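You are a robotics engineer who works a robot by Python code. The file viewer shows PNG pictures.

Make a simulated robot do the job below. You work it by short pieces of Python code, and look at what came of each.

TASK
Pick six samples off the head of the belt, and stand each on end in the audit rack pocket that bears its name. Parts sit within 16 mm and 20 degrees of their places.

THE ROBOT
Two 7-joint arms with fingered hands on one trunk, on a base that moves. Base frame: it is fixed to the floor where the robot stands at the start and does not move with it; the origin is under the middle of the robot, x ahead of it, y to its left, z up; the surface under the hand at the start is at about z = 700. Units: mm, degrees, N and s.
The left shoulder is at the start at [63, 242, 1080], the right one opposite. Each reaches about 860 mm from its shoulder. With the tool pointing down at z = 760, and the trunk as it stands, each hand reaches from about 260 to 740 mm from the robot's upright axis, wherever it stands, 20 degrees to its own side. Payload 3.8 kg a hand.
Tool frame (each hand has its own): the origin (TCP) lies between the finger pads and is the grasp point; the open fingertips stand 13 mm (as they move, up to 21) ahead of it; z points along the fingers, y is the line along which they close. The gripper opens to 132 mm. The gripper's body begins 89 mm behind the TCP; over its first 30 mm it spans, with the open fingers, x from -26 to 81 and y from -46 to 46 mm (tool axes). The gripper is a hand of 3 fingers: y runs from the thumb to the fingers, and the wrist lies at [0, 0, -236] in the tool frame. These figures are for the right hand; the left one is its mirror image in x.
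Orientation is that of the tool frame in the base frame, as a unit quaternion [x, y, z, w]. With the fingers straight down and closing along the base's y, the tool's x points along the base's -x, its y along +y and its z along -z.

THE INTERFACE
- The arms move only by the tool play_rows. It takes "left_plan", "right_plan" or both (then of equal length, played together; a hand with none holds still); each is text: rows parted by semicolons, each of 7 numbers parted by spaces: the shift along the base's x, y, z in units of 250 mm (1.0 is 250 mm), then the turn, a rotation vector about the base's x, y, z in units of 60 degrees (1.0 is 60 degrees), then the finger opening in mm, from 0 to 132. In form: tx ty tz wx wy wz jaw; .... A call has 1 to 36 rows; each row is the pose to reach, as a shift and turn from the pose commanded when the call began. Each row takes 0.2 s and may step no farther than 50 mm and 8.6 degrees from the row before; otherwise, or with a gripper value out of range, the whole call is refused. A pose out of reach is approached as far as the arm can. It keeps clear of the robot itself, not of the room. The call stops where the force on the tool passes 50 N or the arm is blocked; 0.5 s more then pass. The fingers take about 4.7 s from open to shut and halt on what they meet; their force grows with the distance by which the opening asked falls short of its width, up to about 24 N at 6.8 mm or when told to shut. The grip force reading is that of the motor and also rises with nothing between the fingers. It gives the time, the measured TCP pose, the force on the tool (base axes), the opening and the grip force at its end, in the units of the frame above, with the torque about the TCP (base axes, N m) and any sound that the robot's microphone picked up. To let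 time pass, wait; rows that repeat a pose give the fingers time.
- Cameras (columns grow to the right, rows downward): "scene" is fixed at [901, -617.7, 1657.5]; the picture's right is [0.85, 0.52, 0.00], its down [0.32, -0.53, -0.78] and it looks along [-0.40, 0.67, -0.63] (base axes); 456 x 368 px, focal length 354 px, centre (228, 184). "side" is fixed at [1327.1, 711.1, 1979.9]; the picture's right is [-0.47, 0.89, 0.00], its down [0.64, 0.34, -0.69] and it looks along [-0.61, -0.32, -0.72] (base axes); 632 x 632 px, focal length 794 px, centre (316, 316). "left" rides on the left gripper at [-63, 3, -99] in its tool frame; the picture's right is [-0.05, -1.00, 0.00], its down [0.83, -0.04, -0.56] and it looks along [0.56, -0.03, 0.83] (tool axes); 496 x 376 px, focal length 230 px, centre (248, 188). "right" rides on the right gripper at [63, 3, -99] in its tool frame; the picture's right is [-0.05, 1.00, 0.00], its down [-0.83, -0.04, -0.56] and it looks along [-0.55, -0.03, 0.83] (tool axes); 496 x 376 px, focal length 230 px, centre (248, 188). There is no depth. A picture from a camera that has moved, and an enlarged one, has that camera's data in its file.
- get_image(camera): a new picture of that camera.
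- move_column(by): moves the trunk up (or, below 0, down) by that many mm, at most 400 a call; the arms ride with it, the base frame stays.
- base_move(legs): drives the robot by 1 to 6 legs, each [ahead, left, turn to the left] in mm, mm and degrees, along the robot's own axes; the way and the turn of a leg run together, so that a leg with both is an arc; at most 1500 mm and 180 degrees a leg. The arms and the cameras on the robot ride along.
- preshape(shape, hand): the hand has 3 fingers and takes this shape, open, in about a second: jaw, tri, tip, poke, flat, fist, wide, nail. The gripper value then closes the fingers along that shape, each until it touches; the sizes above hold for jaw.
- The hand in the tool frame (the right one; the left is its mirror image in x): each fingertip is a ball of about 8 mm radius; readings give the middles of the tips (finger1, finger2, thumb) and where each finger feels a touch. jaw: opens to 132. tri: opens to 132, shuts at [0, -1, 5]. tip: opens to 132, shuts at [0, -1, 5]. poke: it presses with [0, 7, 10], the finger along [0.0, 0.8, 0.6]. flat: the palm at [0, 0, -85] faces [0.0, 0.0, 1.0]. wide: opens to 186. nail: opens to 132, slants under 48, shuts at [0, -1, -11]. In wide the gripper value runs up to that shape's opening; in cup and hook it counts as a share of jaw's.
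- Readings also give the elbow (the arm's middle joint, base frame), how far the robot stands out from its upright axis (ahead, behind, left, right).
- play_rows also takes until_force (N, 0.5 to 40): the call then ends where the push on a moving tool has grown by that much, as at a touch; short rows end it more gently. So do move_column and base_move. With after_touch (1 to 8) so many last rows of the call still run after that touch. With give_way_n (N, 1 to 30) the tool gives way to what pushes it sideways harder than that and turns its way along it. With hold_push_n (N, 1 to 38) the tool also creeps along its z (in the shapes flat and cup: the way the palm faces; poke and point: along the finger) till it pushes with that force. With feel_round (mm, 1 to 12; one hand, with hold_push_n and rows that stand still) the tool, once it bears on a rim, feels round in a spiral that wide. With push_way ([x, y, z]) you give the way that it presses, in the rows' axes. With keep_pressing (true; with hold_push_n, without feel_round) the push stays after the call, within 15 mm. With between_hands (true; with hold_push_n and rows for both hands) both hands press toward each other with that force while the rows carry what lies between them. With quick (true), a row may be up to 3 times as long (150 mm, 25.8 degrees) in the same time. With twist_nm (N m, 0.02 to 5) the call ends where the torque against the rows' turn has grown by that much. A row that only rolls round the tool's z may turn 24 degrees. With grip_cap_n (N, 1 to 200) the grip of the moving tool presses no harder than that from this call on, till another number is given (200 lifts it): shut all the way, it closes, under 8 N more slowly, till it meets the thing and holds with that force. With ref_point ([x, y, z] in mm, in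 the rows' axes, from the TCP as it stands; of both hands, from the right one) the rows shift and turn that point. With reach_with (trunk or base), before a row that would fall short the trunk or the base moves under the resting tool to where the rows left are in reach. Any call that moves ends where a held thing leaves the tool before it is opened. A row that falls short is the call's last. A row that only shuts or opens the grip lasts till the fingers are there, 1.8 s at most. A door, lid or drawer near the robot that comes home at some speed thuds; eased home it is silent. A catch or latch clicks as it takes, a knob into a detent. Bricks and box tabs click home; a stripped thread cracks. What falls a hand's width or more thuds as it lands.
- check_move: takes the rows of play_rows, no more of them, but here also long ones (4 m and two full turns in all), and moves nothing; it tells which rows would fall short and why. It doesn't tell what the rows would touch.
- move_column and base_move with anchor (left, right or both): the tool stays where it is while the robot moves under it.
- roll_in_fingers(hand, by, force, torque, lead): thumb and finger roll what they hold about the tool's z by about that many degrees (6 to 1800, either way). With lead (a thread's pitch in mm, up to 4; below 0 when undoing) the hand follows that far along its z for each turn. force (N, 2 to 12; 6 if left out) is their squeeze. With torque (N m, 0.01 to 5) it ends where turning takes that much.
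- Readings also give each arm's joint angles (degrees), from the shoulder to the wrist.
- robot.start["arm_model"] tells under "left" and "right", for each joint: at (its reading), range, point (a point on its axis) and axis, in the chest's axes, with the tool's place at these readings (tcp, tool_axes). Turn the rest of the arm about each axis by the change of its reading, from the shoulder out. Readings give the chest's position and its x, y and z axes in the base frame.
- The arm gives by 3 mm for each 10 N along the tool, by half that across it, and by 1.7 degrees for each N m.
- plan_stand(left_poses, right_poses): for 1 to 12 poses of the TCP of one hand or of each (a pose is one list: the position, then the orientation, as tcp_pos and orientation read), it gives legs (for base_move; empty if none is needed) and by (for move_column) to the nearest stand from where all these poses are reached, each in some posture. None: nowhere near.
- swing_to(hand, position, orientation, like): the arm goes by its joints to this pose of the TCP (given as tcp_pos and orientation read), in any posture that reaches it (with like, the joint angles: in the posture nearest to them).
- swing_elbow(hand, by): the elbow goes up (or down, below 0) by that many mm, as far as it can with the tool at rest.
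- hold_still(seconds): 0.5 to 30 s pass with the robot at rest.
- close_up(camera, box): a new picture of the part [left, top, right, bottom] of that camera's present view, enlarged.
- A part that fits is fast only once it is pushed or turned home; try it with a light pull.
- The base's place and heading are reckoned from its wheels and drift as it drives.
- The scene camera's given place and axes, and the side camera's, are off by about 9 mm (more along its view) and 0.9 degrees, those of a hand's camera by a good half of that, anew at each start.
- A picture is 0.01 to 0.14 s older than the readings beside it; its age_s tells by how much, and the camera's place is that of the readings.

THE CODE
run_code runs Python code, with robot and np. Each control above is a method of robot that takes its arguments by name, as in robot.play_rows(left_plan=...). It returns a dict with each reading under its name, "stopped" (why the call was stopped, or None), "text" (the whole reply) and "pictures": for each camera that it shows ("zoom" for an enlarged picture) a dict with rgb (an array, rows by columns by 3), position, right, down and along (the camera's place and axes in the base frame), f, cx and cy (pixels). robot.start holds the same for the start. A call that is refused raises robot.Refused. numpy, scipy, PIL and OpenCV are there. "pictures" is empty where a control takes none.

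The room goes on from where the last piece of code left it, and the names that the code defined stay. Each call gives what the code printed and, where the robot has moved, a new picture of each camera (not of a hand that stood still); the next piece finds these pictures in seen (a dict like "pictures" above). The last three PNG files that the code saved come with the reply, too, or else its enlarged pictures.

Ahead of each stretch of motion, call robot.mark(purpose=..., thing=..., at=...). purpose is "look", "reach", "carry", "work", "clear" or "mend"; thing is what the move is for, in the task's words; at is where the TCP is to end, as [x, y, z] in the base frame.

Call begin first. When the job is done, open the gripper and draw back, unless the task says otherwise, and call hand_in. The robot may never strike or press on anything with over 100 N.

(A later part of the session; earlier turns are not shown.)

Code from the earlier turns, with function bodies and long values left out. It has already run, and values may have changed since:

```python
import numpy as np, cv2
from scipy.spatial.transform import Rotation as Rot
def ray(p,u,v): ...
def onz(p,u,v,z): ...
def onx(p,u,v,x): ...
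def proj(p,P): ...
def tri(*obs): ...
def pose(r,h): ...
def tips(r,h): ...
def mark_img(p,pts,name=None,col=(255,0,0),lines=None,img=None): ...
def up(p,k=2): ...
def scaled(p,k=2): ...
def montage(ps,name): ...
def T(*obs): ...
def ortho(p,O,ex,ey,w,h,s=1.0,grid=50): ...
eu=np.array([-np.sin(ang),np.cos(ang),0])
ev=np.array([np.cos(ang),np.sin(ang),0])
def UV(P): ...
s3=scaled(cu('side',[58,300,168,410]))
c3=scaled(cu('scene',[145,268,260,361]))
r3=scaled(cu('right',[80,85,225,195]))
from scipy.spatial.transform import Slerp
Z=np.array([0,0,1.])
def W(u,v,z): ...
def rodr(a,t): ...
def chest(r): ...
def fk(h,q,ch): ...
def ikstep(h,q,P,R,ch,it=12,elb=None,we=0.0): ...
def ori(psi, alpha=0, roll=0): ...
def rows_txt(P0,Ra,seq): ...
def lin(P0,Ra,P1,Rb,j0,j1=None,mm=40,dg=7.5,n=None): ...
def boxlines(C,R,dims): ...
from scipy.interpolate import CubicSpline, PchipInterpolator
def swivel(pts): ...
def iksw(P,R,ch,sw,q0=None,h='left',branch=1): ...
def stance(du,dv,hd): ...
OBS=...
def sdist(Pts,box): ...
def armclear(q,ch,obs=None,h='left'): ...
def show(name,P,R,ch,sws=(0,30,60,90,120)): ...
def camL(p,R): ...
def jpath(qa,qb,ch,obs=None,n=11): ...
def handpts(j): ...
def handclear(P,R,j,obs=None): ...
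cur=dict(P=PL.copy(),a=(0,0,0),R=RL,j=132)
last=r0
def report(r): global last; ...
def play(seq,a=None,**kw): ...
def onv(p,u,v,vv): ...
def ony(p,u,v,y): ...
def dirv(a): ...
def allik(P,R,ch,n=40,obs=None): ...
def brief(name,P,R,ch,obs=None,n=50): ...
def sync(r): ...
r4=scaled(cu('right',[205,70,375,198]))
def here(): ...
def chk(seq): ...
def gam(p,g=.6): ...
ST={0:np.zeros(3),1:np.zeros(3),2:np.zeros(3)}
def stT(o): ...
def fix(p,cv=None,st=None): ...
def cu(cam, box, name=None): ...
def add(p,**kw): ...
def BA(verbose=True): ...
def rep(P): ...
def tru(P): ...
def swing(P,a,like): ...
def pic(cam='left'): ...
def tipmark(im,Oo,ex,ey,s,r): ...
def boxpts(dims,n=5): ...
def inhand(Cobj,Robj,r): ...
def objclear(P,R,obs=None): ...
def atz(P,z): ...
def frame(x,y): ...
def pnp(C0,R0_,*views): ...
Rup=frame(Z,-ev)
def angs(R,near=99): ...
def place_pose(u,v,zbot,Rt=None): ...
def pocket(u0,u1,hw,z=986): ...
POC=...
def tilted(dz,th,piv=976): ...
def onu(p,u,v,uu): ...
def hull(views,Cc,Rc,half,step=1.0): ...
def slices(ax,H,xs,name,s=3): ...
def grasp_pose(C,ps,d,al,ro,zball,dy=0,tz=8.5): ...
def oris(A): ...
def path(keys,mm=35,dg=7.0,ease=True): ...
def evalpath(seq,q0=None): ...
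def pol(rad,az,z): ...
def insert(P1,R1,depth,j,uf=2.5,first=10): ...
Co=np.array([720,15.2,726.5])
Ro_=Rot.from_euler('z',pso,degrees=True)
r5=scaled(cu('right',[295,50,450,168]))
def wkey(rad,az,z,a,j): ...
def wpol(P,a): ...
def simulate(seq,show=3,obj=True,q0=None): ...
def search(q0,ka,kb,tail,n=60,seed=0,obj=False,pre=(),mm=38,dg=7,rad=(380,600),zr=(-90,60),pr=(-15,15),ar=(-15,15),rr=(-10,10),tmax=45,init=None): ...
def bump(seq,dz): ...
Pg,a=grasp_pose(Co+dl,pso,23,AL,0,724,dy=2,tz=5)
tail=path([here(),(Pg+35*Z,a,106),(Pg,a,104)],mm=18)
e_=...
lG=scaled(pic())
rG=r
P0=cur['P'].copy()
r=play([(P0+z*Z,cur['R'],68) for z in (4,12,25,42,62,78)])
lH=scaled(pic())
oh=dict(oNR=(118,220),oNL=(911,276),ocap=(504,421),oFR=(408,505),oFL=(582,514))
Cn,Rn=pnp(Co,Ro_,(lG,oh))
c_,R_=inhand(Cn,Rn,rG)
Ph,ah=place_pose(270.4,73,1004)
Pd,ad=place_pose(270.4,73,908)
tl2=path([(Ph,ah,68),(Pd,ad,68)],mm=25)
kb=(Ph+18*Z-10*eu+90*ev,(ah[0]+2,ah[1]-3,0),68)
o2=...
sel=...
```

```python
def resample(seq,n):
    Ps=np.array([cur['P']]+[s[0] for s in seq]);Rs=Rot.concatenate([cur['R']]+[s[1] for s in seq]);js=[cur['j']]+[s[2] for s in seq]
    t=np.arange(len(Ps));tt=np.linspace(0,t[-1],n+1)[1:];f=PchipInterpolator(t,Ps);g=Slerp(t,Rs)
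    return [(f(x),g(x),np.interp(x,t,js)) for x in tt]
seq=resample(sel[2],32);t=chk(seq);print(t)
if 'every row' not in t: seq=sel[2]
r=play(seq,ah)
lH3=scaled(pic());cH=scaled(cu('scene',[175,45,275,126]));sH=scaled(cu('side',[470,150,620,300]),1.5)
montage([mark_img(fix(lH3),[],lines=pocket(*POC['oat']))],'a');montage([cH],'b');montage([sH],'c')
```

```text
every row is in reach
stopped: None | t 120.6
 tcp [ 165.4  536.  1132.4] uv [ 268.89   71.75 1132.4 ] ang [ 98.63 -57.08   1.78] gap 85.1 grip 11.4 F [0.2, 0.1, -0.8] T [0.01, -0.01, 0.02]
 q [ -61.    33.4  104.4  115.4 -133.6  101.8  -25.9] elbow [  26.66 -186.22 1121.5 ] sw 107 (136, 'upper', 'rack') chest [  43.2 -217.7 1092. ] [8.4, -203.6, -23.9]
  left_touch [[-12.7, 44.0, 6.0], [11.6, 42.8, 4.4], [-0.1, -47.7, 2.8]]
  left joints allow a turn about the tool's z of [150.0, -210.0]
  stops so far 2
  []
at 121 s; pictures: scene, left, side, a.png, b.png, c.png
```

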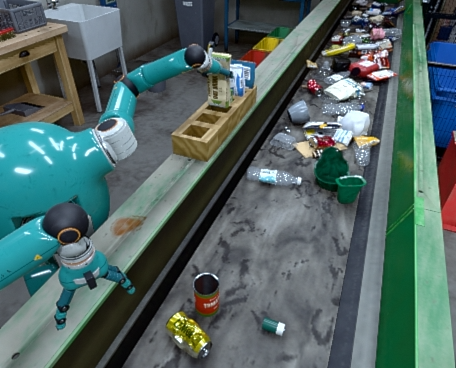

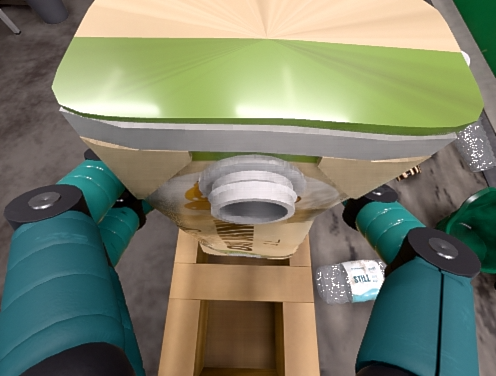

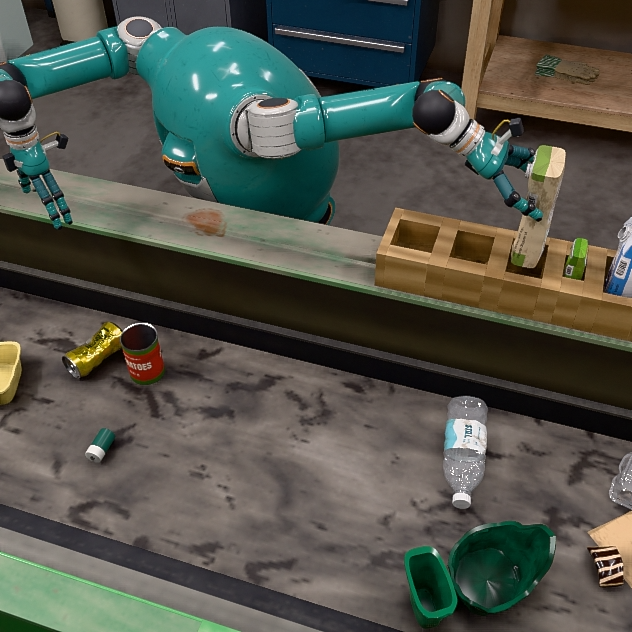

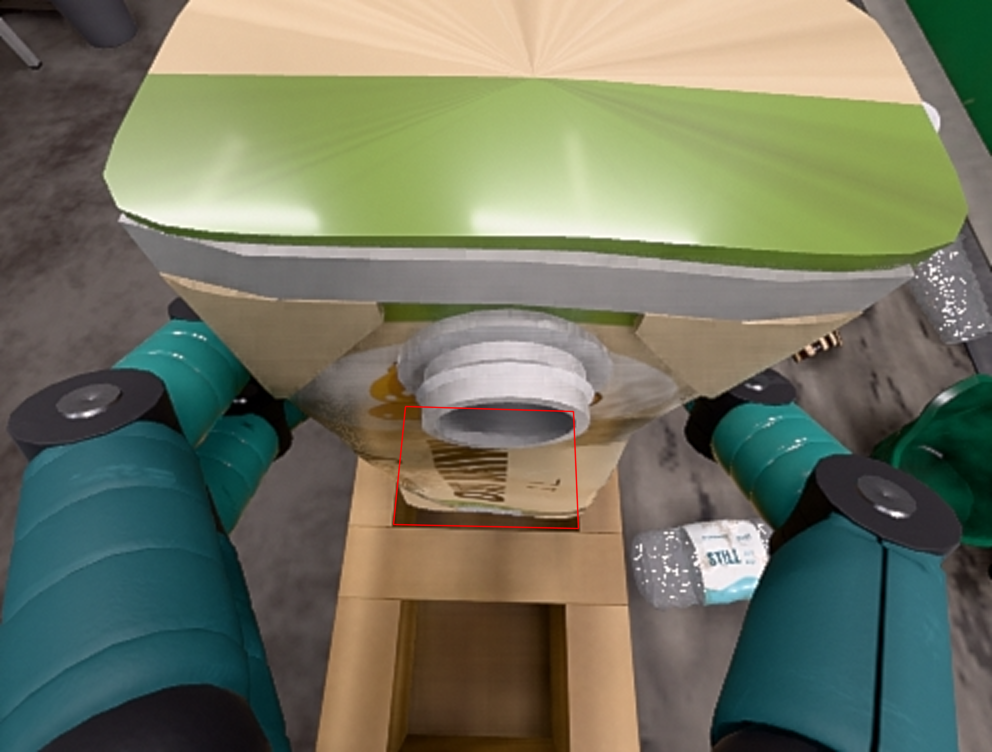

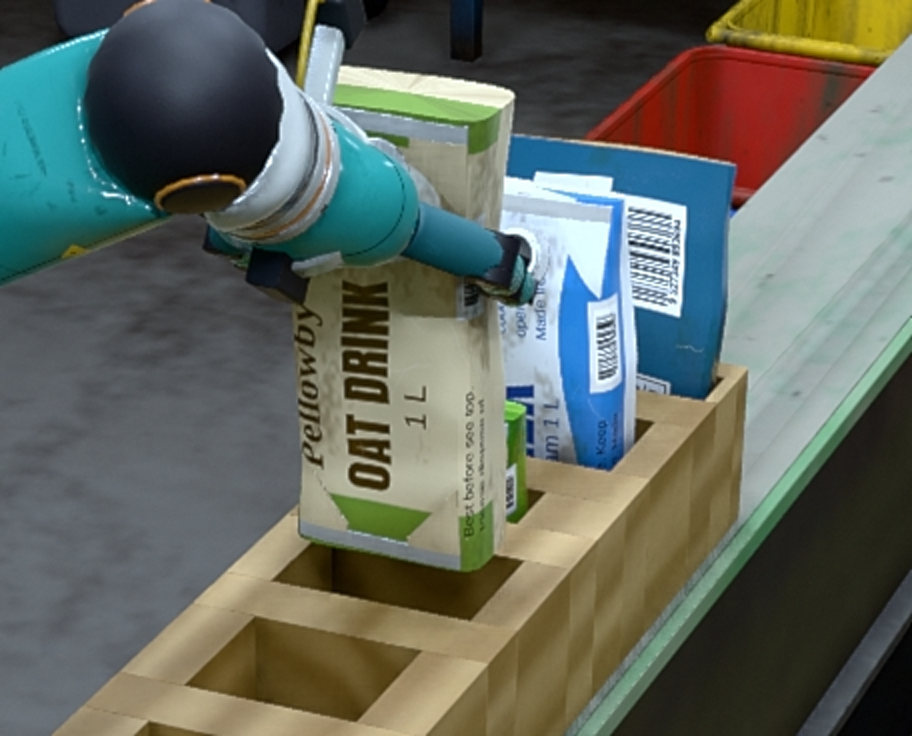

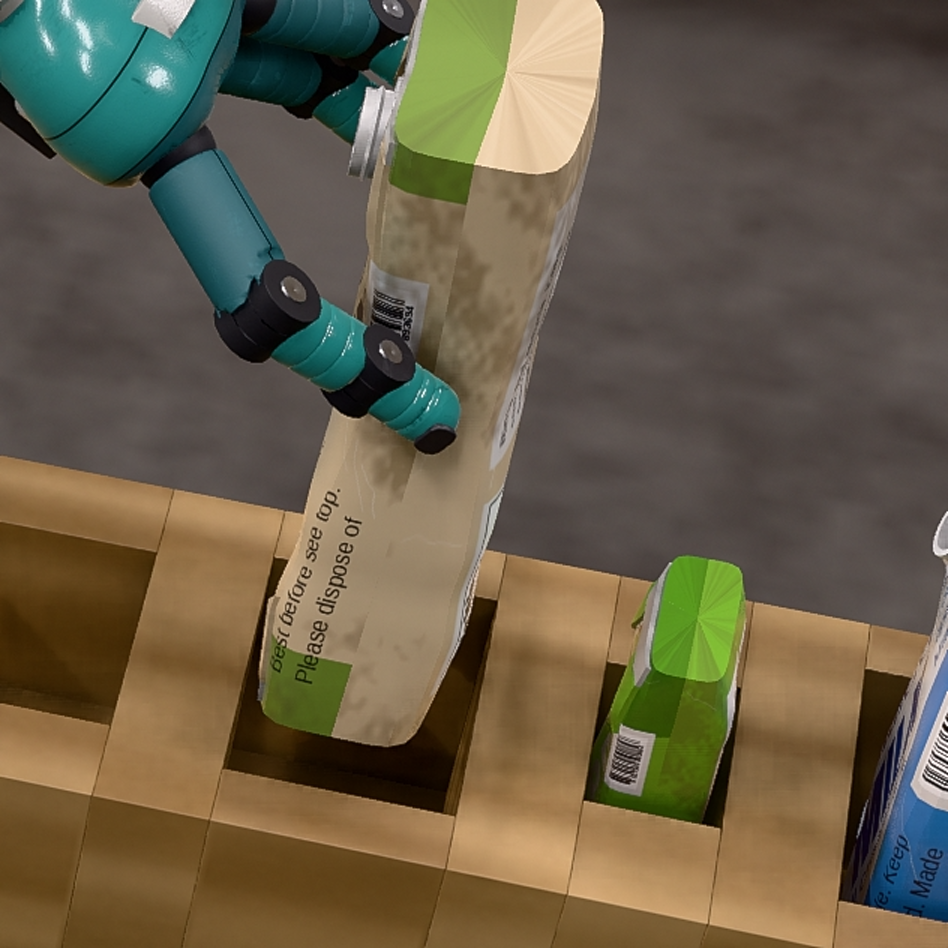

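```python
vh=(lH3,dict(oNR=(119,220),oNL=(913,276),ocap=(505,422),oFR=(408,505),oFL=(582,515)))
vc=(cH,dict(oFR=(300,536),oFL=(459,570),oO=(369,476),oNL=(469,127)))
vs_=(sH,dict(oFL=(260,699),ocap=(359,131)))
for vs in ((vh,),(vh,vc,vs_),(vc,vs_)):
    Cn,Rn=pnp(W(270,73,1104),Rup,*vs);print(UV(Cn),np.degrees((Rn*Rup.inv()).as_rotvec()),'bottom',UV(Cn+Rn.apply([-100,0,0])))
X,e=T((sH,506,75),(lH3,536,77),(cH,415,93));print('top centre',UV(X),e)
X,e=T((sH,331,737),(cH,493,556));print('foot mid of belt side',UV(X),e);zf=X[2]
X,e=T((sH,473,165),(cH,499,108));print('top mid of belt side',UV(X),e)
print('side foot',[UV(onz(fix(sH),*x,zf)) for x in ((262,705),(280,726),(385,747),(412,735))],'pocket',[UV(onz(fix(sH),*x,986)) for x in ((222,770),(456,815))])
print('hand foot',[UV(onz(fix(lH3),*x,zf)) for x in ((400,492),(408,506),(500,514),(582,517),(596,497))],[UV(onz(fix(lH3),*x,986)) for x in ((392,527),(579,531))])
```

```text
pnp rms 1.19
[ 269.39   76.81 1107.3 ] [-0.2  -0.1  -0.15] bottom [ 269.02   76.93 1007.3 ]
pnp rms 1.27
[ 269.88   76.35 1105.87] [-0.33  0.22  0.23] bottom [ 269.38   75.88 1005.87]
pnp rms 0.51
[ 271.41   75.29 1104.69] [-0.08  0.41  0.37] bottom [ 271.37   74.55 1004.69]
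top centre [ 271.57   80.01 1204.65] [0.6, 1.1, 1.3]
foot mid of belt side [ 265.69  121.75 1004.55] [0.0, 0.0]
top mid of belt side [ 267.69  121.07 1204.42] [0.4, 0.4]
side foot [array([ 244.86,  113.97, 1004.55]), array([ 251.13,  121.41, 1004.55]), array([ 280.94,  121.38, 1004.55]), array([ 287.59,  113.97, 1004.55])] pocket [array([237.86, 124.04, 986.  ]), array([304.63, 122.96, 986.  ])]
hand foot [array([ 251.07,   29.22, 1004.55]), array([ 244.31,   33.94, 1004.55]), array([ 241.6 ,   80.13, 1004.55]), array([ 241.19,  121.15, 1004.55]), array([ 251.16,  128.78, 1004.55])] [array([235.56,  23.36, 986.  ]), array([235.98, 122.81, 986.  ])]
at 121 s; pictures: none, as the robot has not moved
```

```python
print(evalpath(path([here(),(cur['P']-100*Z,cur['a'],68)])))
r=insert(cur['P']-3*ev+.5*eu,cur['R'],100,68)
montage([scaled(cu('scene',[175,55,275,136])),cu('side',[470,175,620,325])],'a')
```

```text
(array([ -52.6 ,   26.53,   90.47,  122.69, -145.14,   96.72,  -21.22]), np.float64(0.0), 51, 5)
every row is in reach
stopped: stopped in row 23 (left hand): the force on the tool changed by as much as was asked; the commanded pose now lies on the row's line, as far along as the tool got | t 125.9
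 tcp [ 161.7  535.6 1036.6] uv [ 269.07   68.03 1036.6 ] ang [ 98.71 -57.09   1.92] gap 84.9 grip 10.7 F [-0.2, 0.5, 1.4] T [0.01, 0.05, 0.04]
 q [ -52.6   26.6   91.3  122.4 -144.7   97.1  -21.8] elbow [  15.03 -201.63 1059.2 ] sw 107 (56, 'wrist', 'rack') chest [  43.  -217.8 1092.2] [8.3, -203.6, -23.9]
  left_touch [[-12.3, 44.7, 5.6], [11.0, 43.9, 5.2], [-0.2, -46.8, 3.0]]
  left joints allow a turn about the tool's z of [160.0, -220.0]
  stops so far 2
  stopped in row 23 (left hand) the force on the tool changed by as much as was asked; the commanded pose now lies on the row's line, as far along as the tool got
  []
at 126 s; pictures: scene, left, side, a.png
```

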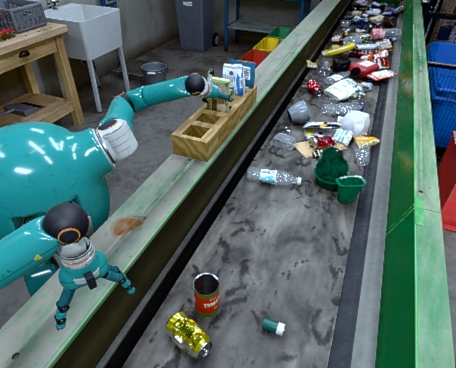

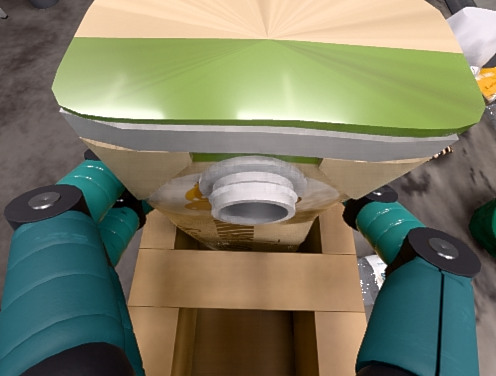

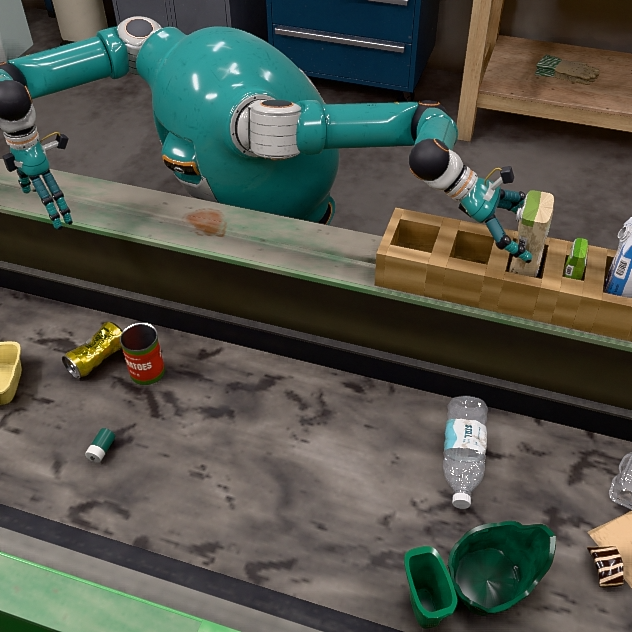

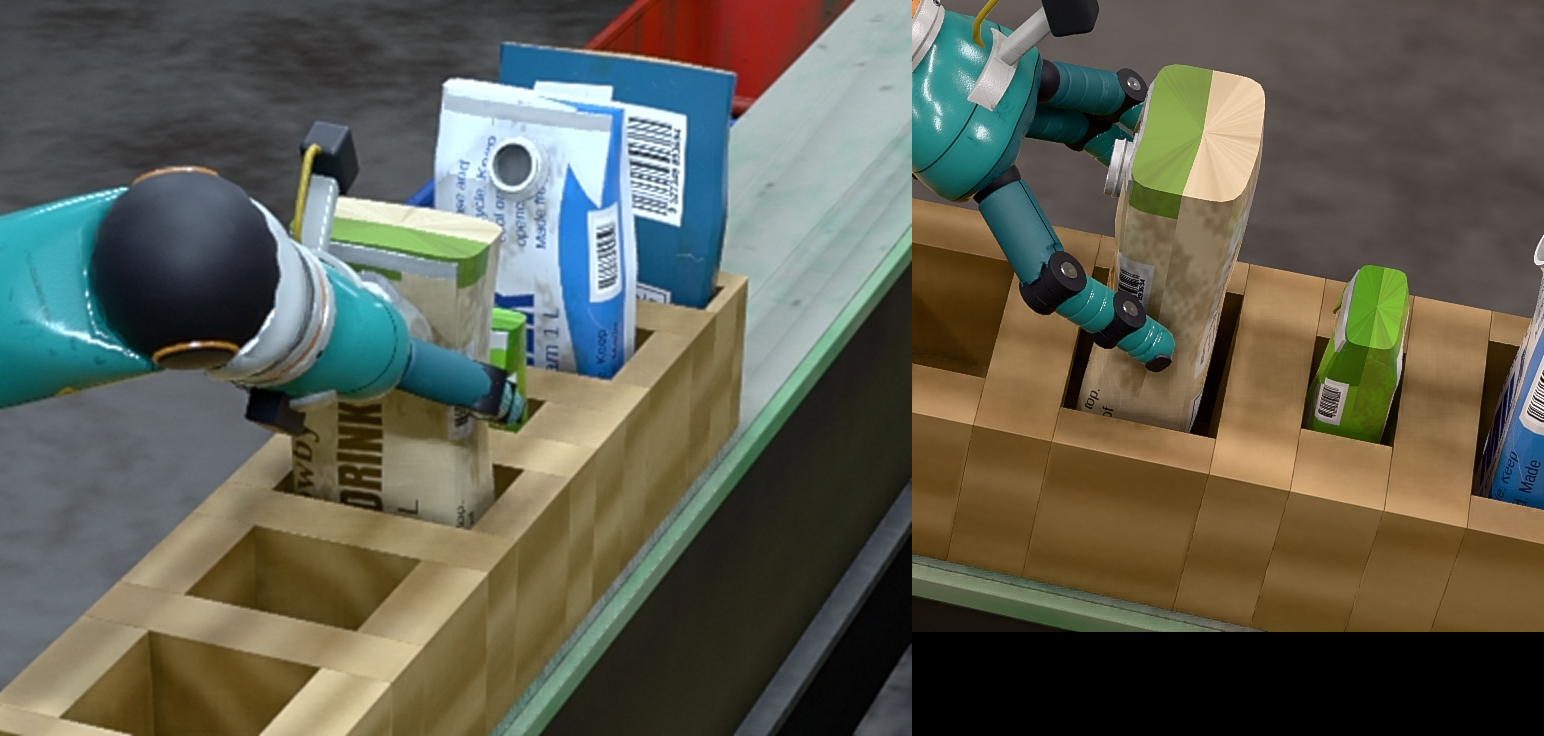

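```python
OBS['oat']=((233,304),(24,122),(986,1110))
ST[1]=np.array([3.,-3.,0.1])
X,e=T((s3,152,770),(c3,474,652));Xb=onz(fix(r3),235,135,732.5);print(X,e,Xb,onz(fix(r4),272,127,732.5),onz(fix(r5),500,105,732.5))
Cc=(X+Xb)/2;Cc[2]=732.5;psc=np.degrees(np.arctan2(*(X-Xb)[[1,0]]));Rc=Rot.from_euler('z',psc,degrees=True);print(Cc,psc,np.linalg.norm(X-Xb))
cv_=[(s3,[(42,665),(50,648),(77,640),(110,598),(190,565),(260,520),(320,490),(385,415),(430,385),(470,345),(495,305),(530,265),(580,250),(620,256),(690,295),(745,352),(800,450),(800,520),(738,560),(640,610),(580,645),(515,692),(495,722),(395,803),(335,868),(262,882),(250,898),(225,903),(150,860),(70,760)]),
(c3,[(300,343),(255,352),(200,392),(170,440),(161,490),(170,515),(212,548),(225,580),(270,625),(330,662),(380,705),(415,715),(435,726),(470,710),(515,660),(532,605),(520,578),(512,550),(440,475),(395,422),(345,392),(315,355)]),
(r3,[(62,158),(105,115),(160,102),(230,98),(320,107),(370,127),(415,165),(423,185),(424,280),(431,330),(428,400),(450,490),(456,570),(442,620),(420,660),(360,684),(290,692),(240,685),(200,620),(188,500),(180,460),(165,435),(160,385),(124,310),(128,285),(98,225)]),
(r4,[(131,138),(163,107),(200,100),(290,105),(360,125),(385,145),(408,183),(385,250),(372,290),(378,350),(355,420),(345,480),(322,560),(300,585),(298,605),(260,623),(215,626),(150,610),(119,572),(124,555),(110,525),(113,430),(112,350),(116,265),(138,205)]),
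(r5,[(313,168),(355,125),(430,98),(530,78),(610,73),(645,82),(683,118),(665,200),(648,250),(662,320),(650,400),(628,450),(625,480),(610,560),(570,630),(566,660),(520,692),(450,703),(380,690),(338,660),(337,642),(318,618),(310,520),(294,400),(300,320),(318,262)])]
def profile(p,poly,Cc,Rc):
    q=fix(p);out=[]
    for u,v in poly:
        o,d=ray(q,u,v);o=Rc.inv().apply(o-Cc);d=Rc.inv().apply(d);n=np.array([-d[2],d[1]])/np.hypot(d[1],d[2]);t=-(o[1:]@d[1:])/(d[1:]@d[1:])
        out.append((round((o+t*d)[0]),round(n@o[1:],1),np.degrees(np.arctan2(n[1],n[0]))))
    out=np.array(out);print(p['cam'],'dir',out[:,2].mean().round(),'ext',out[:,1].min(),out[:,1].max(),'width',np.ptp(out[:,1]).round(1))
    for sg in (1,-1):
        o=out[out[:,1]*sg>20];o=o[np.argsort(o[:,0])];print('    ',np.interp([-55,-40,-20,0,20,35,48],o[:,0],o[:,1]).round(1))
for p,poly in cv_: profile(p,poly,Cc,Rc)
ch=chest(last)
for psi in (99,75,50,25,9):
    for al in (25,):
        print('can place',psi,al)
        for z in (1105,1020):
            for sw in (85,100,115,130):
                q,e=iksw(rep(W(167.7,73,z)),ori(psi,al-90),ch,sw,np.array([-50,25,90,115]))
                if e<1 and abs(q[5])<=115 and abs(q[4])<=164: print('   ',z,sw,q.round(),armclear(q,ch),UV(fk('left',q,ch)[2][3]).round())
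```

```text
[ 619.09 -244.11  735.76] [0.3, 0.3] [ 494.95 -220.56  732.5 ] [ 499.46 -220.82  732.5 ] [ 497.76 -218.47  732.5 ]
[ 557.02 -232.34  732.5 ] -10.74117454664634 126.39464733787723
side dir -41.0 ext -33.0 35.1 width 68.1
     [34.4 32.3 28.8 27.4 29.4 29.8 31.8]
     [-32.2 -30.  -26.8 -24.7 -26.  -27.5 -30.7]
scene dir 18.0 ext -36.9 38.2 width 75.1
     [36.8 35.4 36.7 36.8 34.7 33.7 32.9]
     [-34.2 -32.9 -36.7 -36.9 -33.  -31.4 -30.7]
right dir -28.0 ext -32.6 36.2 width 68.8
     [35.7 34.8 33.9 31.3 32.9 33.1 32.5]
     [-31.6 -28.1 -27.  -25.5 -24.4 -25.9 -27.3]
right dir 3.0 ext -34.8 36.8 width 71.6
     [32.4 34.5 33.4 35.8 34.5 34.5 33.4]
     [-30.9 -31.3 -34.8 -34.2 -32.5 -31.6 -31. ]
right dir 24.0 ext -37.4 37.4 width 74.8
     [34.9 34.9 35.6 37.4 34.8 34.4 32.3]
     [-33.  -33.2 -36.4 -37.1 -34.5 -32.7 -31.5]
can place 99 25
    1105 100 [ -62.   28.  100.  142. -137.  111.   -7.] (105, 'wrist', 'oat') [  10. -211. 1120.]
can place 75 25
    1105 115 [ -55.   10.  108.  142. -126.   83.  -35.] (98, 'wrist', 'oat') [ -49. -274. 1055.]
    1105 130 [ -43.   16.  116.  142. -129.   95.  -44.] (98, 'wrist', 'oat') [ -26. -232.  998.]
can place 50 25
    1105 115 [-58.  -1. 107. 131. -96.  57. -73.] (79, 'wrist', 'oat') [-103. -311. 1054.]
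    1105 130 [ -46.    4.  118.  130. -100.   71.  -75.] (79, 'wrist', 'oat') [ -76. -278.  997.]
    1020 100 [ -63.   -8.   84.  134. -107.   37.  -71.] (29, 'wrist', 'rack') [-140. -330. 1065.]
    1020 115 [ -49.   -8.   98.  134. -106.   51.  -77.] (29, 'wrist', 'rack') [-131. -309.  995.]
    1020 130 [ -36.   -4.  111.  134. -108.   65.  -82.] (29, 'wrist', 'rack') [-117. -272.  934.]
can place 25 25
    1105 115 [ -58.    2.  104.  111.  -60.   60. -118.] (54, 'wrist', 'oat') [ -88. -303. 1060.]
    1105 130 [ -47.    6.  116.  111.  -70.   72. -112.] (54, 'wrist', 'oat') [ -65. -274. 1008.]
    1020 100 [ -63.   -3.   84.  115.  -54.   45. -133.] (29, 'wrist', 'rack') [-117. -320. 1069.]
    1020 115 [ -50.   -3.   98.  115.  -66.   57. -124.] (29, 'wrist', 'rack') [-109. -302. 1006.]
    1020 130 [ -38.   -0.  111.  114.  -75.   69. -119.] (29, 'wrist', 'rack') [ -96. -269.  951.]
can place 9 25
    1105 115 [ -58.    9.  102.   97.  -47.   73. -137.] (36, 'wrist', 'oat') [ -57. -282. 1069.]
    1105 130 [ -48.   12.  114.   97.  -58.   82. -130.] (36, 'wrist', 'oat') [ -38. -255. 1022.]
    1020 100 [ -62.    4.   84.  100.  -39.   61. -153.] (29, 'wrist', 'oat') [ -80. -299. 1073.]
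    1020 115 [ -51.    4.   97.  100.  -52.   70. -143.] (29, 'wrist', 'oat') [ -73. -283. 1017.]
    1020 130 [ -40.    7.  110.  100.  -63.   80. -137.] (29, 'wrist', 'oat') [ -62. -253.  968.]
at 126 s; pictures: none, as the robot has not moved
```

```python
OBS['rhand']=((-770,-595),(130,265),(965,1280));OBS['tin']=((-471,-395),(300,376),(690,811))
Cc=np.array([557.8,-231.7,733.5]);Rcl=Rc*Rot.from_euler('x',20,degrees=True)
k0=(cur['P'].copy(),cur['a'],112)
k1=(cur['P']-45*eu+22*Z,(cur['a'][0],-59,1),112)
k2=(W(185,135,1085),(84,-52,0),108)
seqA=[(cur['P'].copy(),cur['R'],112)]+path([k0,k1,k2],mm=25);print(chk(seqA));simulate(seqA,1,obj=False);qA=evalpath(seqA)
Pg,a=grasp_pose(Cc,psc,31,27,-19,732.5,dy=1,tz=5);Ppre=Pg+85*ori(a[0],0,a[2]).apply(-Z);tail=path([(Ppre,a,84),(Pg,a,84)],mm=25);print(wpol(Pg,a))
brief('can',Pg,ori(*a),ch,n=60)
```

```text
every row is in reach
0 [ 269.   68. 1037.] [ 99. -57.   2.] [ -53   26   91  123 -145   97  -22] 0 el [  13. -203. 1060.] (-3, 'wrist', 'oat') (-5, 'oat') 
1 [ 259.   67. 1041.] [ 99. -58.   2.] [ -53   26   92  125 -145   98  -21] 0 el [  11. -206. 1061.] (8, 'wrist', 'oat') (-1, 'oat') 
2 [ 238.   66. 1051.] [ 99. -59.   1.] [ -53   25   93  129 -144  101  -19] 0 el [   9. -209. 1064.] (29, 'wrist', 'oat') (-2, 'oat') 
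3 [ 219.   70. 1062.] [ 98. -59.   1.] [ -54   26   96  132 -142  105  -17] 0 el [  12. -207. 1070.] (48, 'wrist', 'oat') (6, 'oat') 
4 [ 205.   84. 1071.] [ 95. -58.   0.] [ -54   28   98  133 -138  106  -18] 0 el [  16. -200. 1076.] (62, 'wrist', 'oat') (5, 'oat') 
5 [ 194.  103. 1078.] [ 91. -56.   0.] [ -54   30  101  133 -133  106  -19] 0 el [  22. -191. 1081.] (71, 'wrist', 'oat') (10, 'oat') 
6 [ 187.  124. 1083.] [ 86. -53.   0.] [ -54   32  103  131 -128  105  -22] 0 el [  28. -181. 1085.] (76, 'wrist', 'oat') (12, 'oat') 
7 [ 185.  135. 1085.] [ 84. -52.   0.] [ -54   34  104  130 -126  104  -23] 0 el [  31. -175. 1088.] (78, 'wrist', 'oat') (12, 'oat') 
[580.29 -27.19 935.53]
can dist 589 33
    -105 [  99   -1   95   57  -63 -115   64] (20, 'upper', 'rhand')
    -83 [ 108    2  117   56  -83 -104   61] (12, 'upper', 'rhand')
    -52 [ 118   11  147   56 -110  -89   63] (27, 'upper', 'rhand')
    35 [ 113   47 -131   56  164  -71   98] (43, 'wrist', 'tin')
    59 [ 103   52 -104   57  140  -76  109] (43, 'wrist', 'tin')
    83 [ 90  52 -75  57 -62  86 -63] (43, 'wrist', 'tin')
    112 [ 78  46 -43  56 -86  99 -59] (43, 'wrist', 'tin')
at 126 s; pictures: scene, side
```

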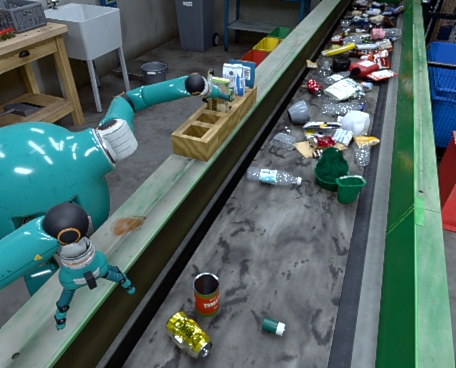

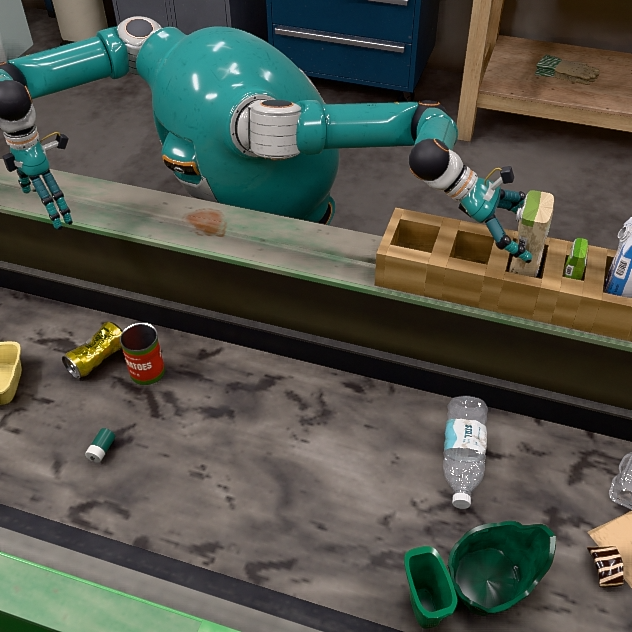

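```python
k1=(cur['P']-66*eu+22*Z+1*ev,(cur['a'][0]-1,-60,1),112)
k2=(W(168,135,1075),(82,-53,0),108)
seqA=[(cur['P'].copy(),cur['R'],112)]+path([k0,k1,k2],mm=25);t=chk(seqA);print(t,evalpath(seqA),[handclear(*s)[0] for s in seqA])
if 'every row' in t:
    robot.mark(purpose='clear',thing='oat drink',at=list(k2[0].round()))
    r=play(seqA,k2[1]);lP4=scaled(pic())
    montage([mark_img(fix(lP4),[],lines=pocket(*POC['can'])+pocket(*POC['tin']))],'a')
    kb=(W(-400,470,900),(a[0]+2,20,-14),86)
    o1=search(last['left_joint angles'],k2,kb,tail,n=260,pre=[(Ppre,a,84)],tmax=40,rad=(480,610),zr=(-80,50),pr=(-25,20),ar=(-25,15),rr=(-10,20),mm=40)
```

```text
every row is in reach (array([ -53.3 ,   31.7 ,  103.03,  134.56, -126.86,  103.5 ,  -22.54]), np.float64(0.0), -3, 5) [-5, -2, -3, 13, 20, 25, 27, 27]
stopped: None | t 129.0
 tcp [ 244.3  445.7 1075.7] uv [ 167.36  135.55 1075.7 ] ang [ 81.91 -53.12   0.14] gap 106.2 grip 0.0 F [-0.1, 0.3, 0.2] T [-0.02, 0.01, -0.01]
 q [ -53.8   32.2  103.   134.5 -126.6  103.5  -22.1] elbow [  28.65 -181.55 1078.3 ] sw 110 (94, 'wrist', 'oat') chest [  43.  -217.7 1092.5] [8.4, -203.6, -23.9]
  left joints allow a turn about the tool's z of [150.0, -200.0]
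  stops so far 2
  []
59.3 (34, array([ 77.,  45., -43.,  56., -86., 100., -59.]), 54, 42, 14, 46, 99) [[563.0, -4.0, -23.0, 7.0, -11.0, 5.0], [570.0, 3.0, -31.0, -21.0, -13.0, 10.0]]
59.5 (33, array([ 77.,  45., -43.,  56., -86., 100., -59.]), 57, 42, 18, 46, 99) [[568.0, -5.0, -24.0, 6.0, -11.0, 6.0], [569.0, 2.0, -36.0, -18.0, -14.0, 7.0]]
131 ok of 260
at 129 s; pictures: scene, left, side, a.png
```

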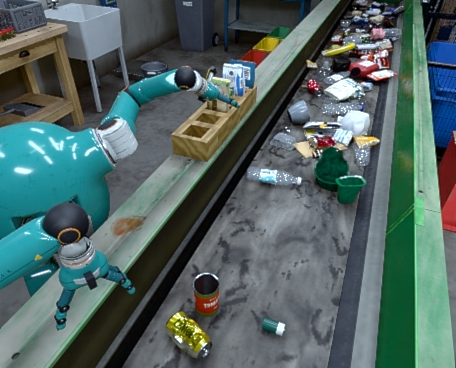

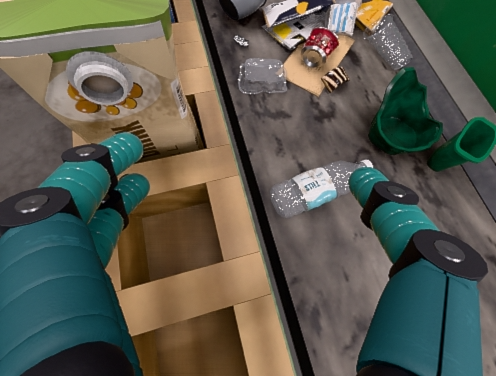

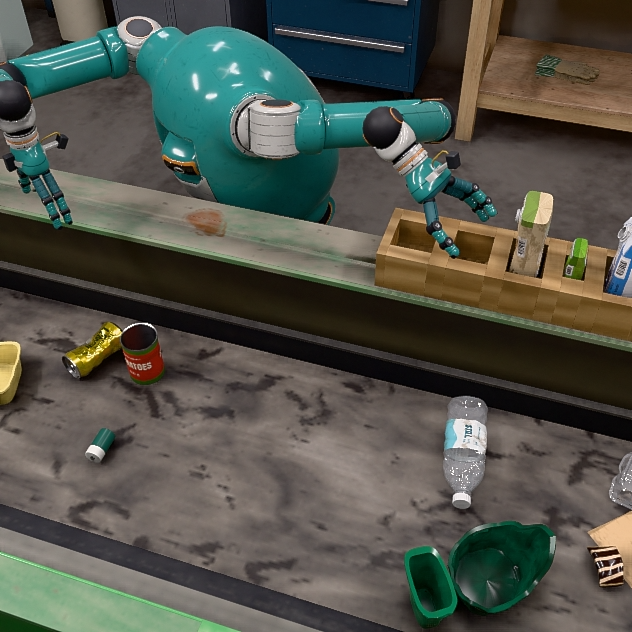

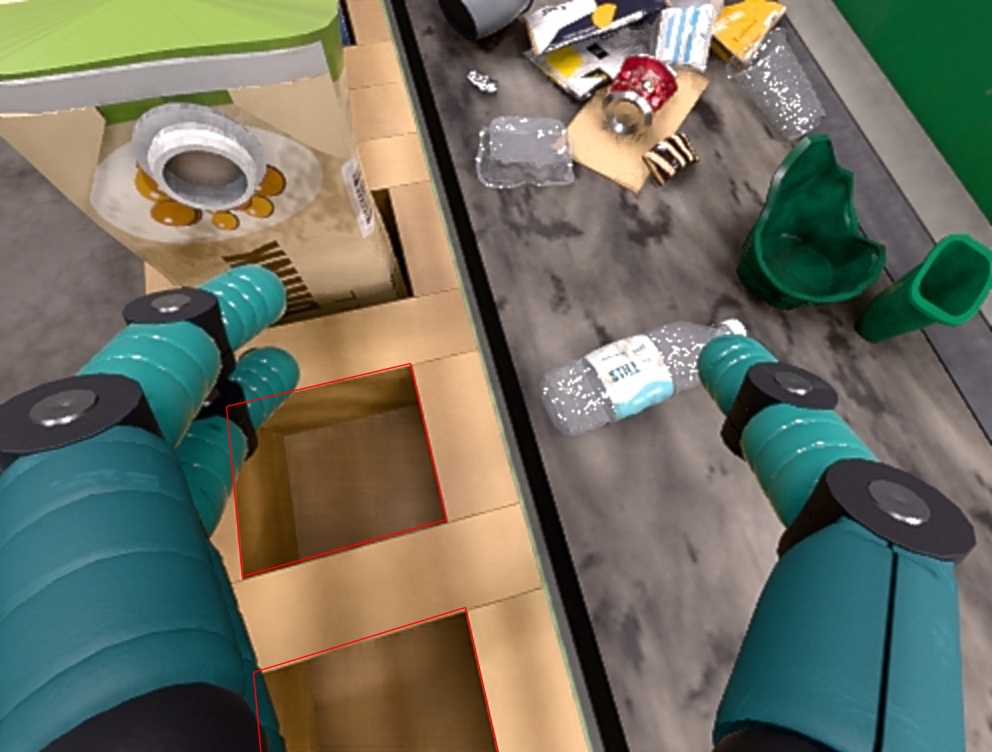

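```python
print('P2 floor',UV(onv(fix(lP4),283,436,32)),UV(onu(fix(lP4),405,407,203.5)))
sel=None
for o in o1[:40]:
    if o[1][2]<45 or len(o[2])>36: continue
    if all('every row' in chk(bump(o[2],dz)) for dz in (0,12,-8)): sel=o;break
print(sel and (sel[0],sel[1],sel[3].round()))
simulate(sel[2],2,obj=False)
qp=evalpath(sel[2])[0]
held=dict(c=ori(*a).inv().apply(rep(Cc)-Pg),R=ori(*a).inv()*Rcl,dims=np.array([130,72,64]))
RupC=Rot.from_euler('z',-6,degrees=True)*Rup
Ph,ah=place_pose(167.7,73,1002,RupC);Pd,ad=place_pose(167.7,73,918,RupC);tl2=path([(Ph,ah,50),(Pd,ad,50)],mm=25);print(UV(Ph),np.round(ah),UV(Pd))
brief('hover',Ph,ori(*ah),chest(last),n=80);brief('down',Pd,ori(*ah),chest(last),n=80)
```

```text
P2 floor [202.9   32.   922.71] [203.5  101.88 918.51]
(np.float64(59.3), (34, array([ 77.,  45., -43.,  56., -86., 100., -59.]), 54, 42, 14, 46, 99), array([[563.,  -4., -23.,   7., -11.,   5.],
       [570.,   3., -31., -21., -13.,  10.]]))
0 [ 171.  154. 1071.] [ 82. -53.  -0.] [ -53   35  101  133 -128  103  -21] 0 el [  35. -167. 1083.] (89, 'wrist', 'oat') (24, 'oat') 
2 [ 181.  230. 1056.] [ 81. -51.  -0.] [ -52   47   94  123 -132  101  -18] 0 el [  57. -102. 1094.] (76, 'upper', 'rack') (46, 'oat') 
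4 [ 185.  306. 1040.] [ 78. -49.  -0.] [ -49   58   87  111 -133   97  -17] 0 el [  65.  -39. 1100.] (57, 'upper', 'rack') (95, 'rack') 
6 [ 185.  382. 1022.] [ 74. -46.  -0.] [ -45   68   81   98 -132   91  -20] 0 el [  61.   21. 1107.] (55, 'upper', 'rack') (160, 'rack') 
8 [ 179.  457. 1001.] [ 67. -43.  -0.] [ -40   78   73   82 -127   82  -26] 0 el [  47.   78. 1114.] (62, 'upper', 'rack') (205, 'bottle') 
10 [170. 529. 973.] [ 57. -38.  -0.] [ -32   89   59   62 -115   70  -41] 0 el [  18.  137. 1126.] (73, 'upper', 'rack') (179, 'bottle') 
12 [140. 564. 948.] [ 45. -34.  -0.] [-24  95  45  52 -99  63 -58] 0 el [  -1.  166. 1129.] (79, 'upper', 'rack') (165, 'bottle') 
14 [ 91. 581. 928.] [ 31. -30.  -0.] [-17  97  35  52 -90  61 -70] 0 el [ -10.  177. 1128.] (80, 'upper', 'rack') (164, 'bottle') 
16 [ 32. 590. 911.] [ 18. -26.   0.] [ -8  99  23  54 -81  61 -81] 0 el [ -20.  190. 1130.] (85, 'upper', 'rack') (181, 'bottle') 
18 [-40. 594. 896.] [  6. -22.   1.] [ 13 102  -1  58 -76  63 -88] 0 el [ -38.  208. 1135.] (97, 'upper', 'rack') (178, 'belt') 
20 [-118.  585.  891.] [ -1. -15.   1.] [ 39  97 -14  63 -86  76 -84] 0 el [ -56.  231. 1112.] (94, 'upper', 'rack') (175, 'belt') 
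22 [-193.  563.  893.] [-4. -5. -2.] [ 57  89 -21  64 -93  92 -80] 0 el [ -90.  261. 1089.] (110, 'upper', 'rack') (176, 'belt') 
24 [-265.  535.  896.] [-6.  5. -6.] [ 70  81 -26  61 -94 105 -76] 0 el [-135.  288. 1073.] (117, 'upper', 'ledge') (176, 'belt') 
26 [-336.  502.  899.] [ -8.  14. -11.] [ 78  72 -28  58 -93 114 -71] 0 el [-182.  306. 1061.] (112, 'upper', 'ledge') (135, 'tin') 
28 [-406.  467.  900.] [ -9.  20. -14.] [ 84  68 -37  58 -84 115 -65] 0 el [-218.  316. 1063.] (114, 'upper', 'ledge') (113, 'tin') 
30 [-468.  429.  874.] [-10.  24. -17.] [ 83  61 -38  61 -81 113 -58] 0 el [-247.  317. 1038.] (101, 'upper', 'ledge') (65, 'tin') 
32 [-518.  390.  829.] [-11.  27. -19.] [ 80  55 -39  64 -81 108 -54] 0 el [-270.  312. 1007.] (75, 'wrist', 'tin') (8, 'tin') 
33 [-530.  380.  817.] [-11.  27. -19.] [ 80  53 -39  64 -81 107 -53] 0 el [-275.  310.  999.] (65, 'wrist', 'tin') (3, 'tin') 
[ 168.67   67.34 1100.27] [ 54. -63.  -0.] [ 168.67   67.34 1016.27]
hover dist 321 34
    -75 [ -35  124 -127  132  -59 -115  -21] (83, 'wrist', 'oat')
    105 [-66  -2 100 133  81 -52 116] (83, 'wrist', 'oat')
down dist 298 37
    -76 [-65 120 -83 137 133 115 150] (28, 'wrist', 'rack')
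    -53 [   7  129 -146  135  -61  -99  -42] (28, 'wrist', 'rack')
    97 [-66  -7  82 137  66 -39 119] (28, 'wrist', 'rack')
    129 [-37  -4 110 137  68 -68 105] (28, 'wrist', 'rack')
at 129 s; pictures: scene, side
```

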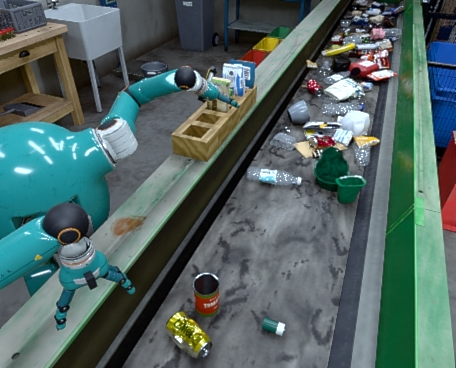

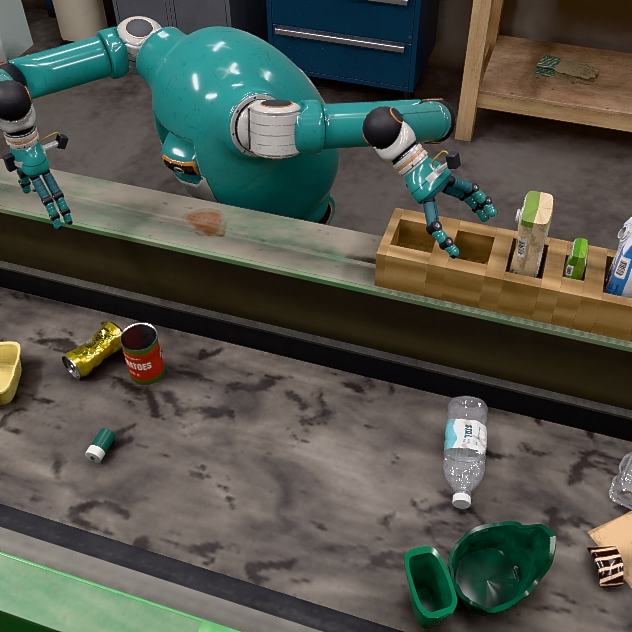

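```python
_sd=sdist
def sdist(Pts,box):
    if len(box)==4:
        d=np.c_[np.hypot(Pts[:,0]-box[0],Pts[:,1]-box[1])-box[2],Pts[:,2]-box[3]];return np.linalg.norm(np.maximum(d,0),axis=1)+np.minimum(d.max(1),0)
    return _sd(Pts,box)
Xt,e=T((s3,929,424),(c3,486,128));print(Xt,e);OBS['tin']=(Xt[0],Xt[1],38,811)
Ppre=Pg+80*Z+22*dirv(psc);tail=path([(Ppre,a,84),(Pg,a,84)],mm=25);print([handclear(*s,{'t':OBS['tin']})[0] for s in tail])
kb=(W(-420,490,890),(a[0]+2,18,-14),86)
o1=search(last['left_joint angles'],k2,kb,tail,n=70,pre=[(Ppre,a,84)],tmax=15,mm=40,init=sel[3])
sel=None
for o in o1[:30]:
    if o[1][2]<45 or len(o[2])>36: continue
    if all('every row' in chk(bump(o[2],dz)) for dz in (0,12,-8)): sel=o;break
print(sel and (sel[0],sel[1],min(handclear(*s) for s in sel[2][3:])))
qp=evalpath(sel[2])[0]
ka=(W(-520,450,880),(a[0],18,-16),50);lift=path([(Ppre,a,50),ka]);qp=evalpath(lift,qp)[0];print([objclear(P,R,{'t':OBS['tin'],'r':OBS['rhand']}) for P,R,j in lift])
kc=(Ph+15*Z-5*eu+110*ev,(ah[0]+8,ah[1]+2,0),50)
o2=search(qp,ka,kc,tl2,n=200,obj=True,pre=[(Ph,ah,50)],mm=38,dg=7,tmax=28,rad=(450,610),zr=(-70,50),pr=(-20,30),ar=(-20,20),rr=(-15,15))
```

```text
[ 539.08 -115.39  811.92] [0.2, 0.2]
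[49, 45, 40, 35, 33]
55.4 (33, array([ 76.,  44., -38.,  56., -90., 102., -59.]), 56, 47, 15, 48, 99) [[560.0, -4.0, -15.0, 7.0, -3.0, 6.0], [572.0, 3.0, -41.0, -20.0, -16.0, 4.0]]
55.4 (33, array([ 76.,  44., -38.,  56., -90., 102., -59.]), 54, 47, 14, 47, 99) [[553.0, -3.0, -17.0, 3.0, -4.0, 6.0], [577.0, 4.0, -38.0, -20.0, -18.0, 2.0]]
42 ok of 70
(np.float64(55.4), (33, array([ 76.,  44., -38.,  56., -90., 102., -59.]), 54, 47, 14, 47, 99), (48, 'tin'))
[(16, 't'), (10, 't'), (22, 't'), (29, 't')]
36.5 (32, array([ -42.,   -6.,  104.,  137., -112.,   62.,  -73.]), 67, 28, 13, 36, 29) [[582.0, 1.0, -18.0, -20.0, 0.0, -22.0], [574.0, -5.0, -44.0, 20.0, 30.0, -8.0]]
36.5 (32, array([ -45.,   -6.,  102.,  137., -112.,   59.,  -72.]), 73, 28, 14, 36, 29) [[586.0, -1.0, -10.0, -13.0, -2.0, -16.0], [584.0, -5.0, -47.0, 20.0, 36.0, -10.0]]
159 ok of 200
at 129 s; pictures: scene, side
```

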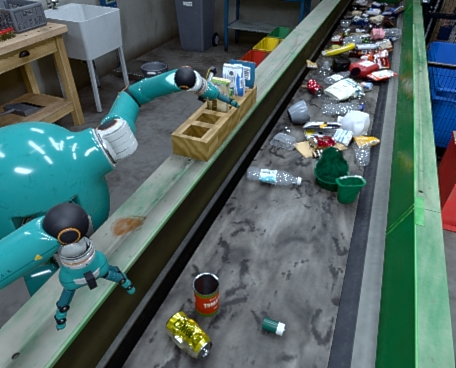

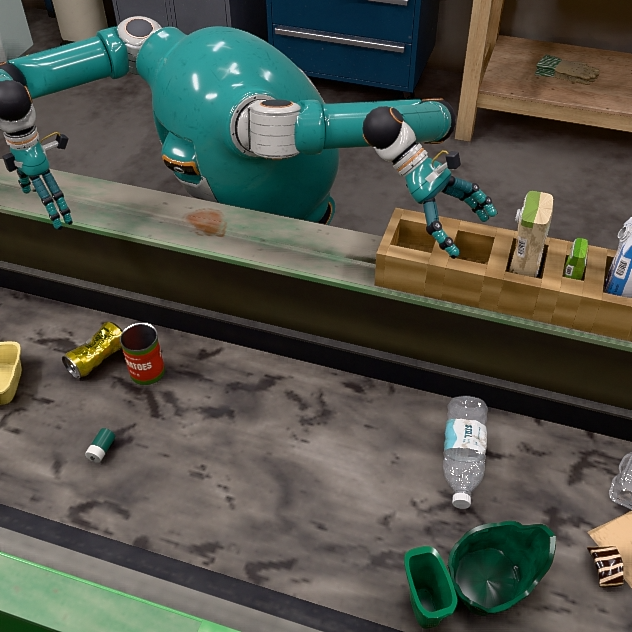

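```python
robot.mark(purpose='reach',thing='lemon can',at=list(Pg.round()))
r=play(sel[2],a);print(r['left_fingertips'])
lB=scaled(pic());tp=tru(Pg+ori(*a).apply(np.array(r['left_fingertips'])));print(tp)
def ring(Cc,Rc,x,rad,n=24):
    P=Cc+Rc.apply([[x,rad*np.cos(t),rad*np.sin(t)] for t in np.linspace(0,2*np.pi,n+1)]);return list(zip(P[:-1],P[1:]))
montage([mark_img(fix(lB),list(tp),lines=ring(Cc,Rc,64,27)+ring(Cc,Rc,-56,33))],'a')
lz=scaled(cu('left',[130,30,370,212]));montage([lz],'b')
```

```text
stopped: None | t 136.0
 tcp [ 609.2 -236.6  818.3] uv [-563.63  389.22  818.3 ] ang [-10.56  27.35 -18.97] gap 84.5 grip 0.1 F [0.5, 0.8, -0.2] T [-0.01, -0.01, 0.02]
 q [ 88.6  50.1 -51.6  54.2 -75.8 102.9 -57.2] elbow [-311.66  315.94 1023.3 ] sw 105 (93, 'upper', 'ledge') chest [  43.1 -217.8 1092.2] [8.3, -203.6, -23.9]
  left joints allow a turn about the tool's z of [110.0, -230.0]
  stops so far 2
  []
[[-11.3, 49.8, 4.3], [12.6, 50.6, 4.9], [0.0, -49.9, 3.8]]
[[ 607.15 -193.61  712.03]
 [ 586.73 -185.55  721.52]
 [ 580.25 -282.61  749.76]]
at 136 s; pictures: scene, left, side, a.png, b.png
```

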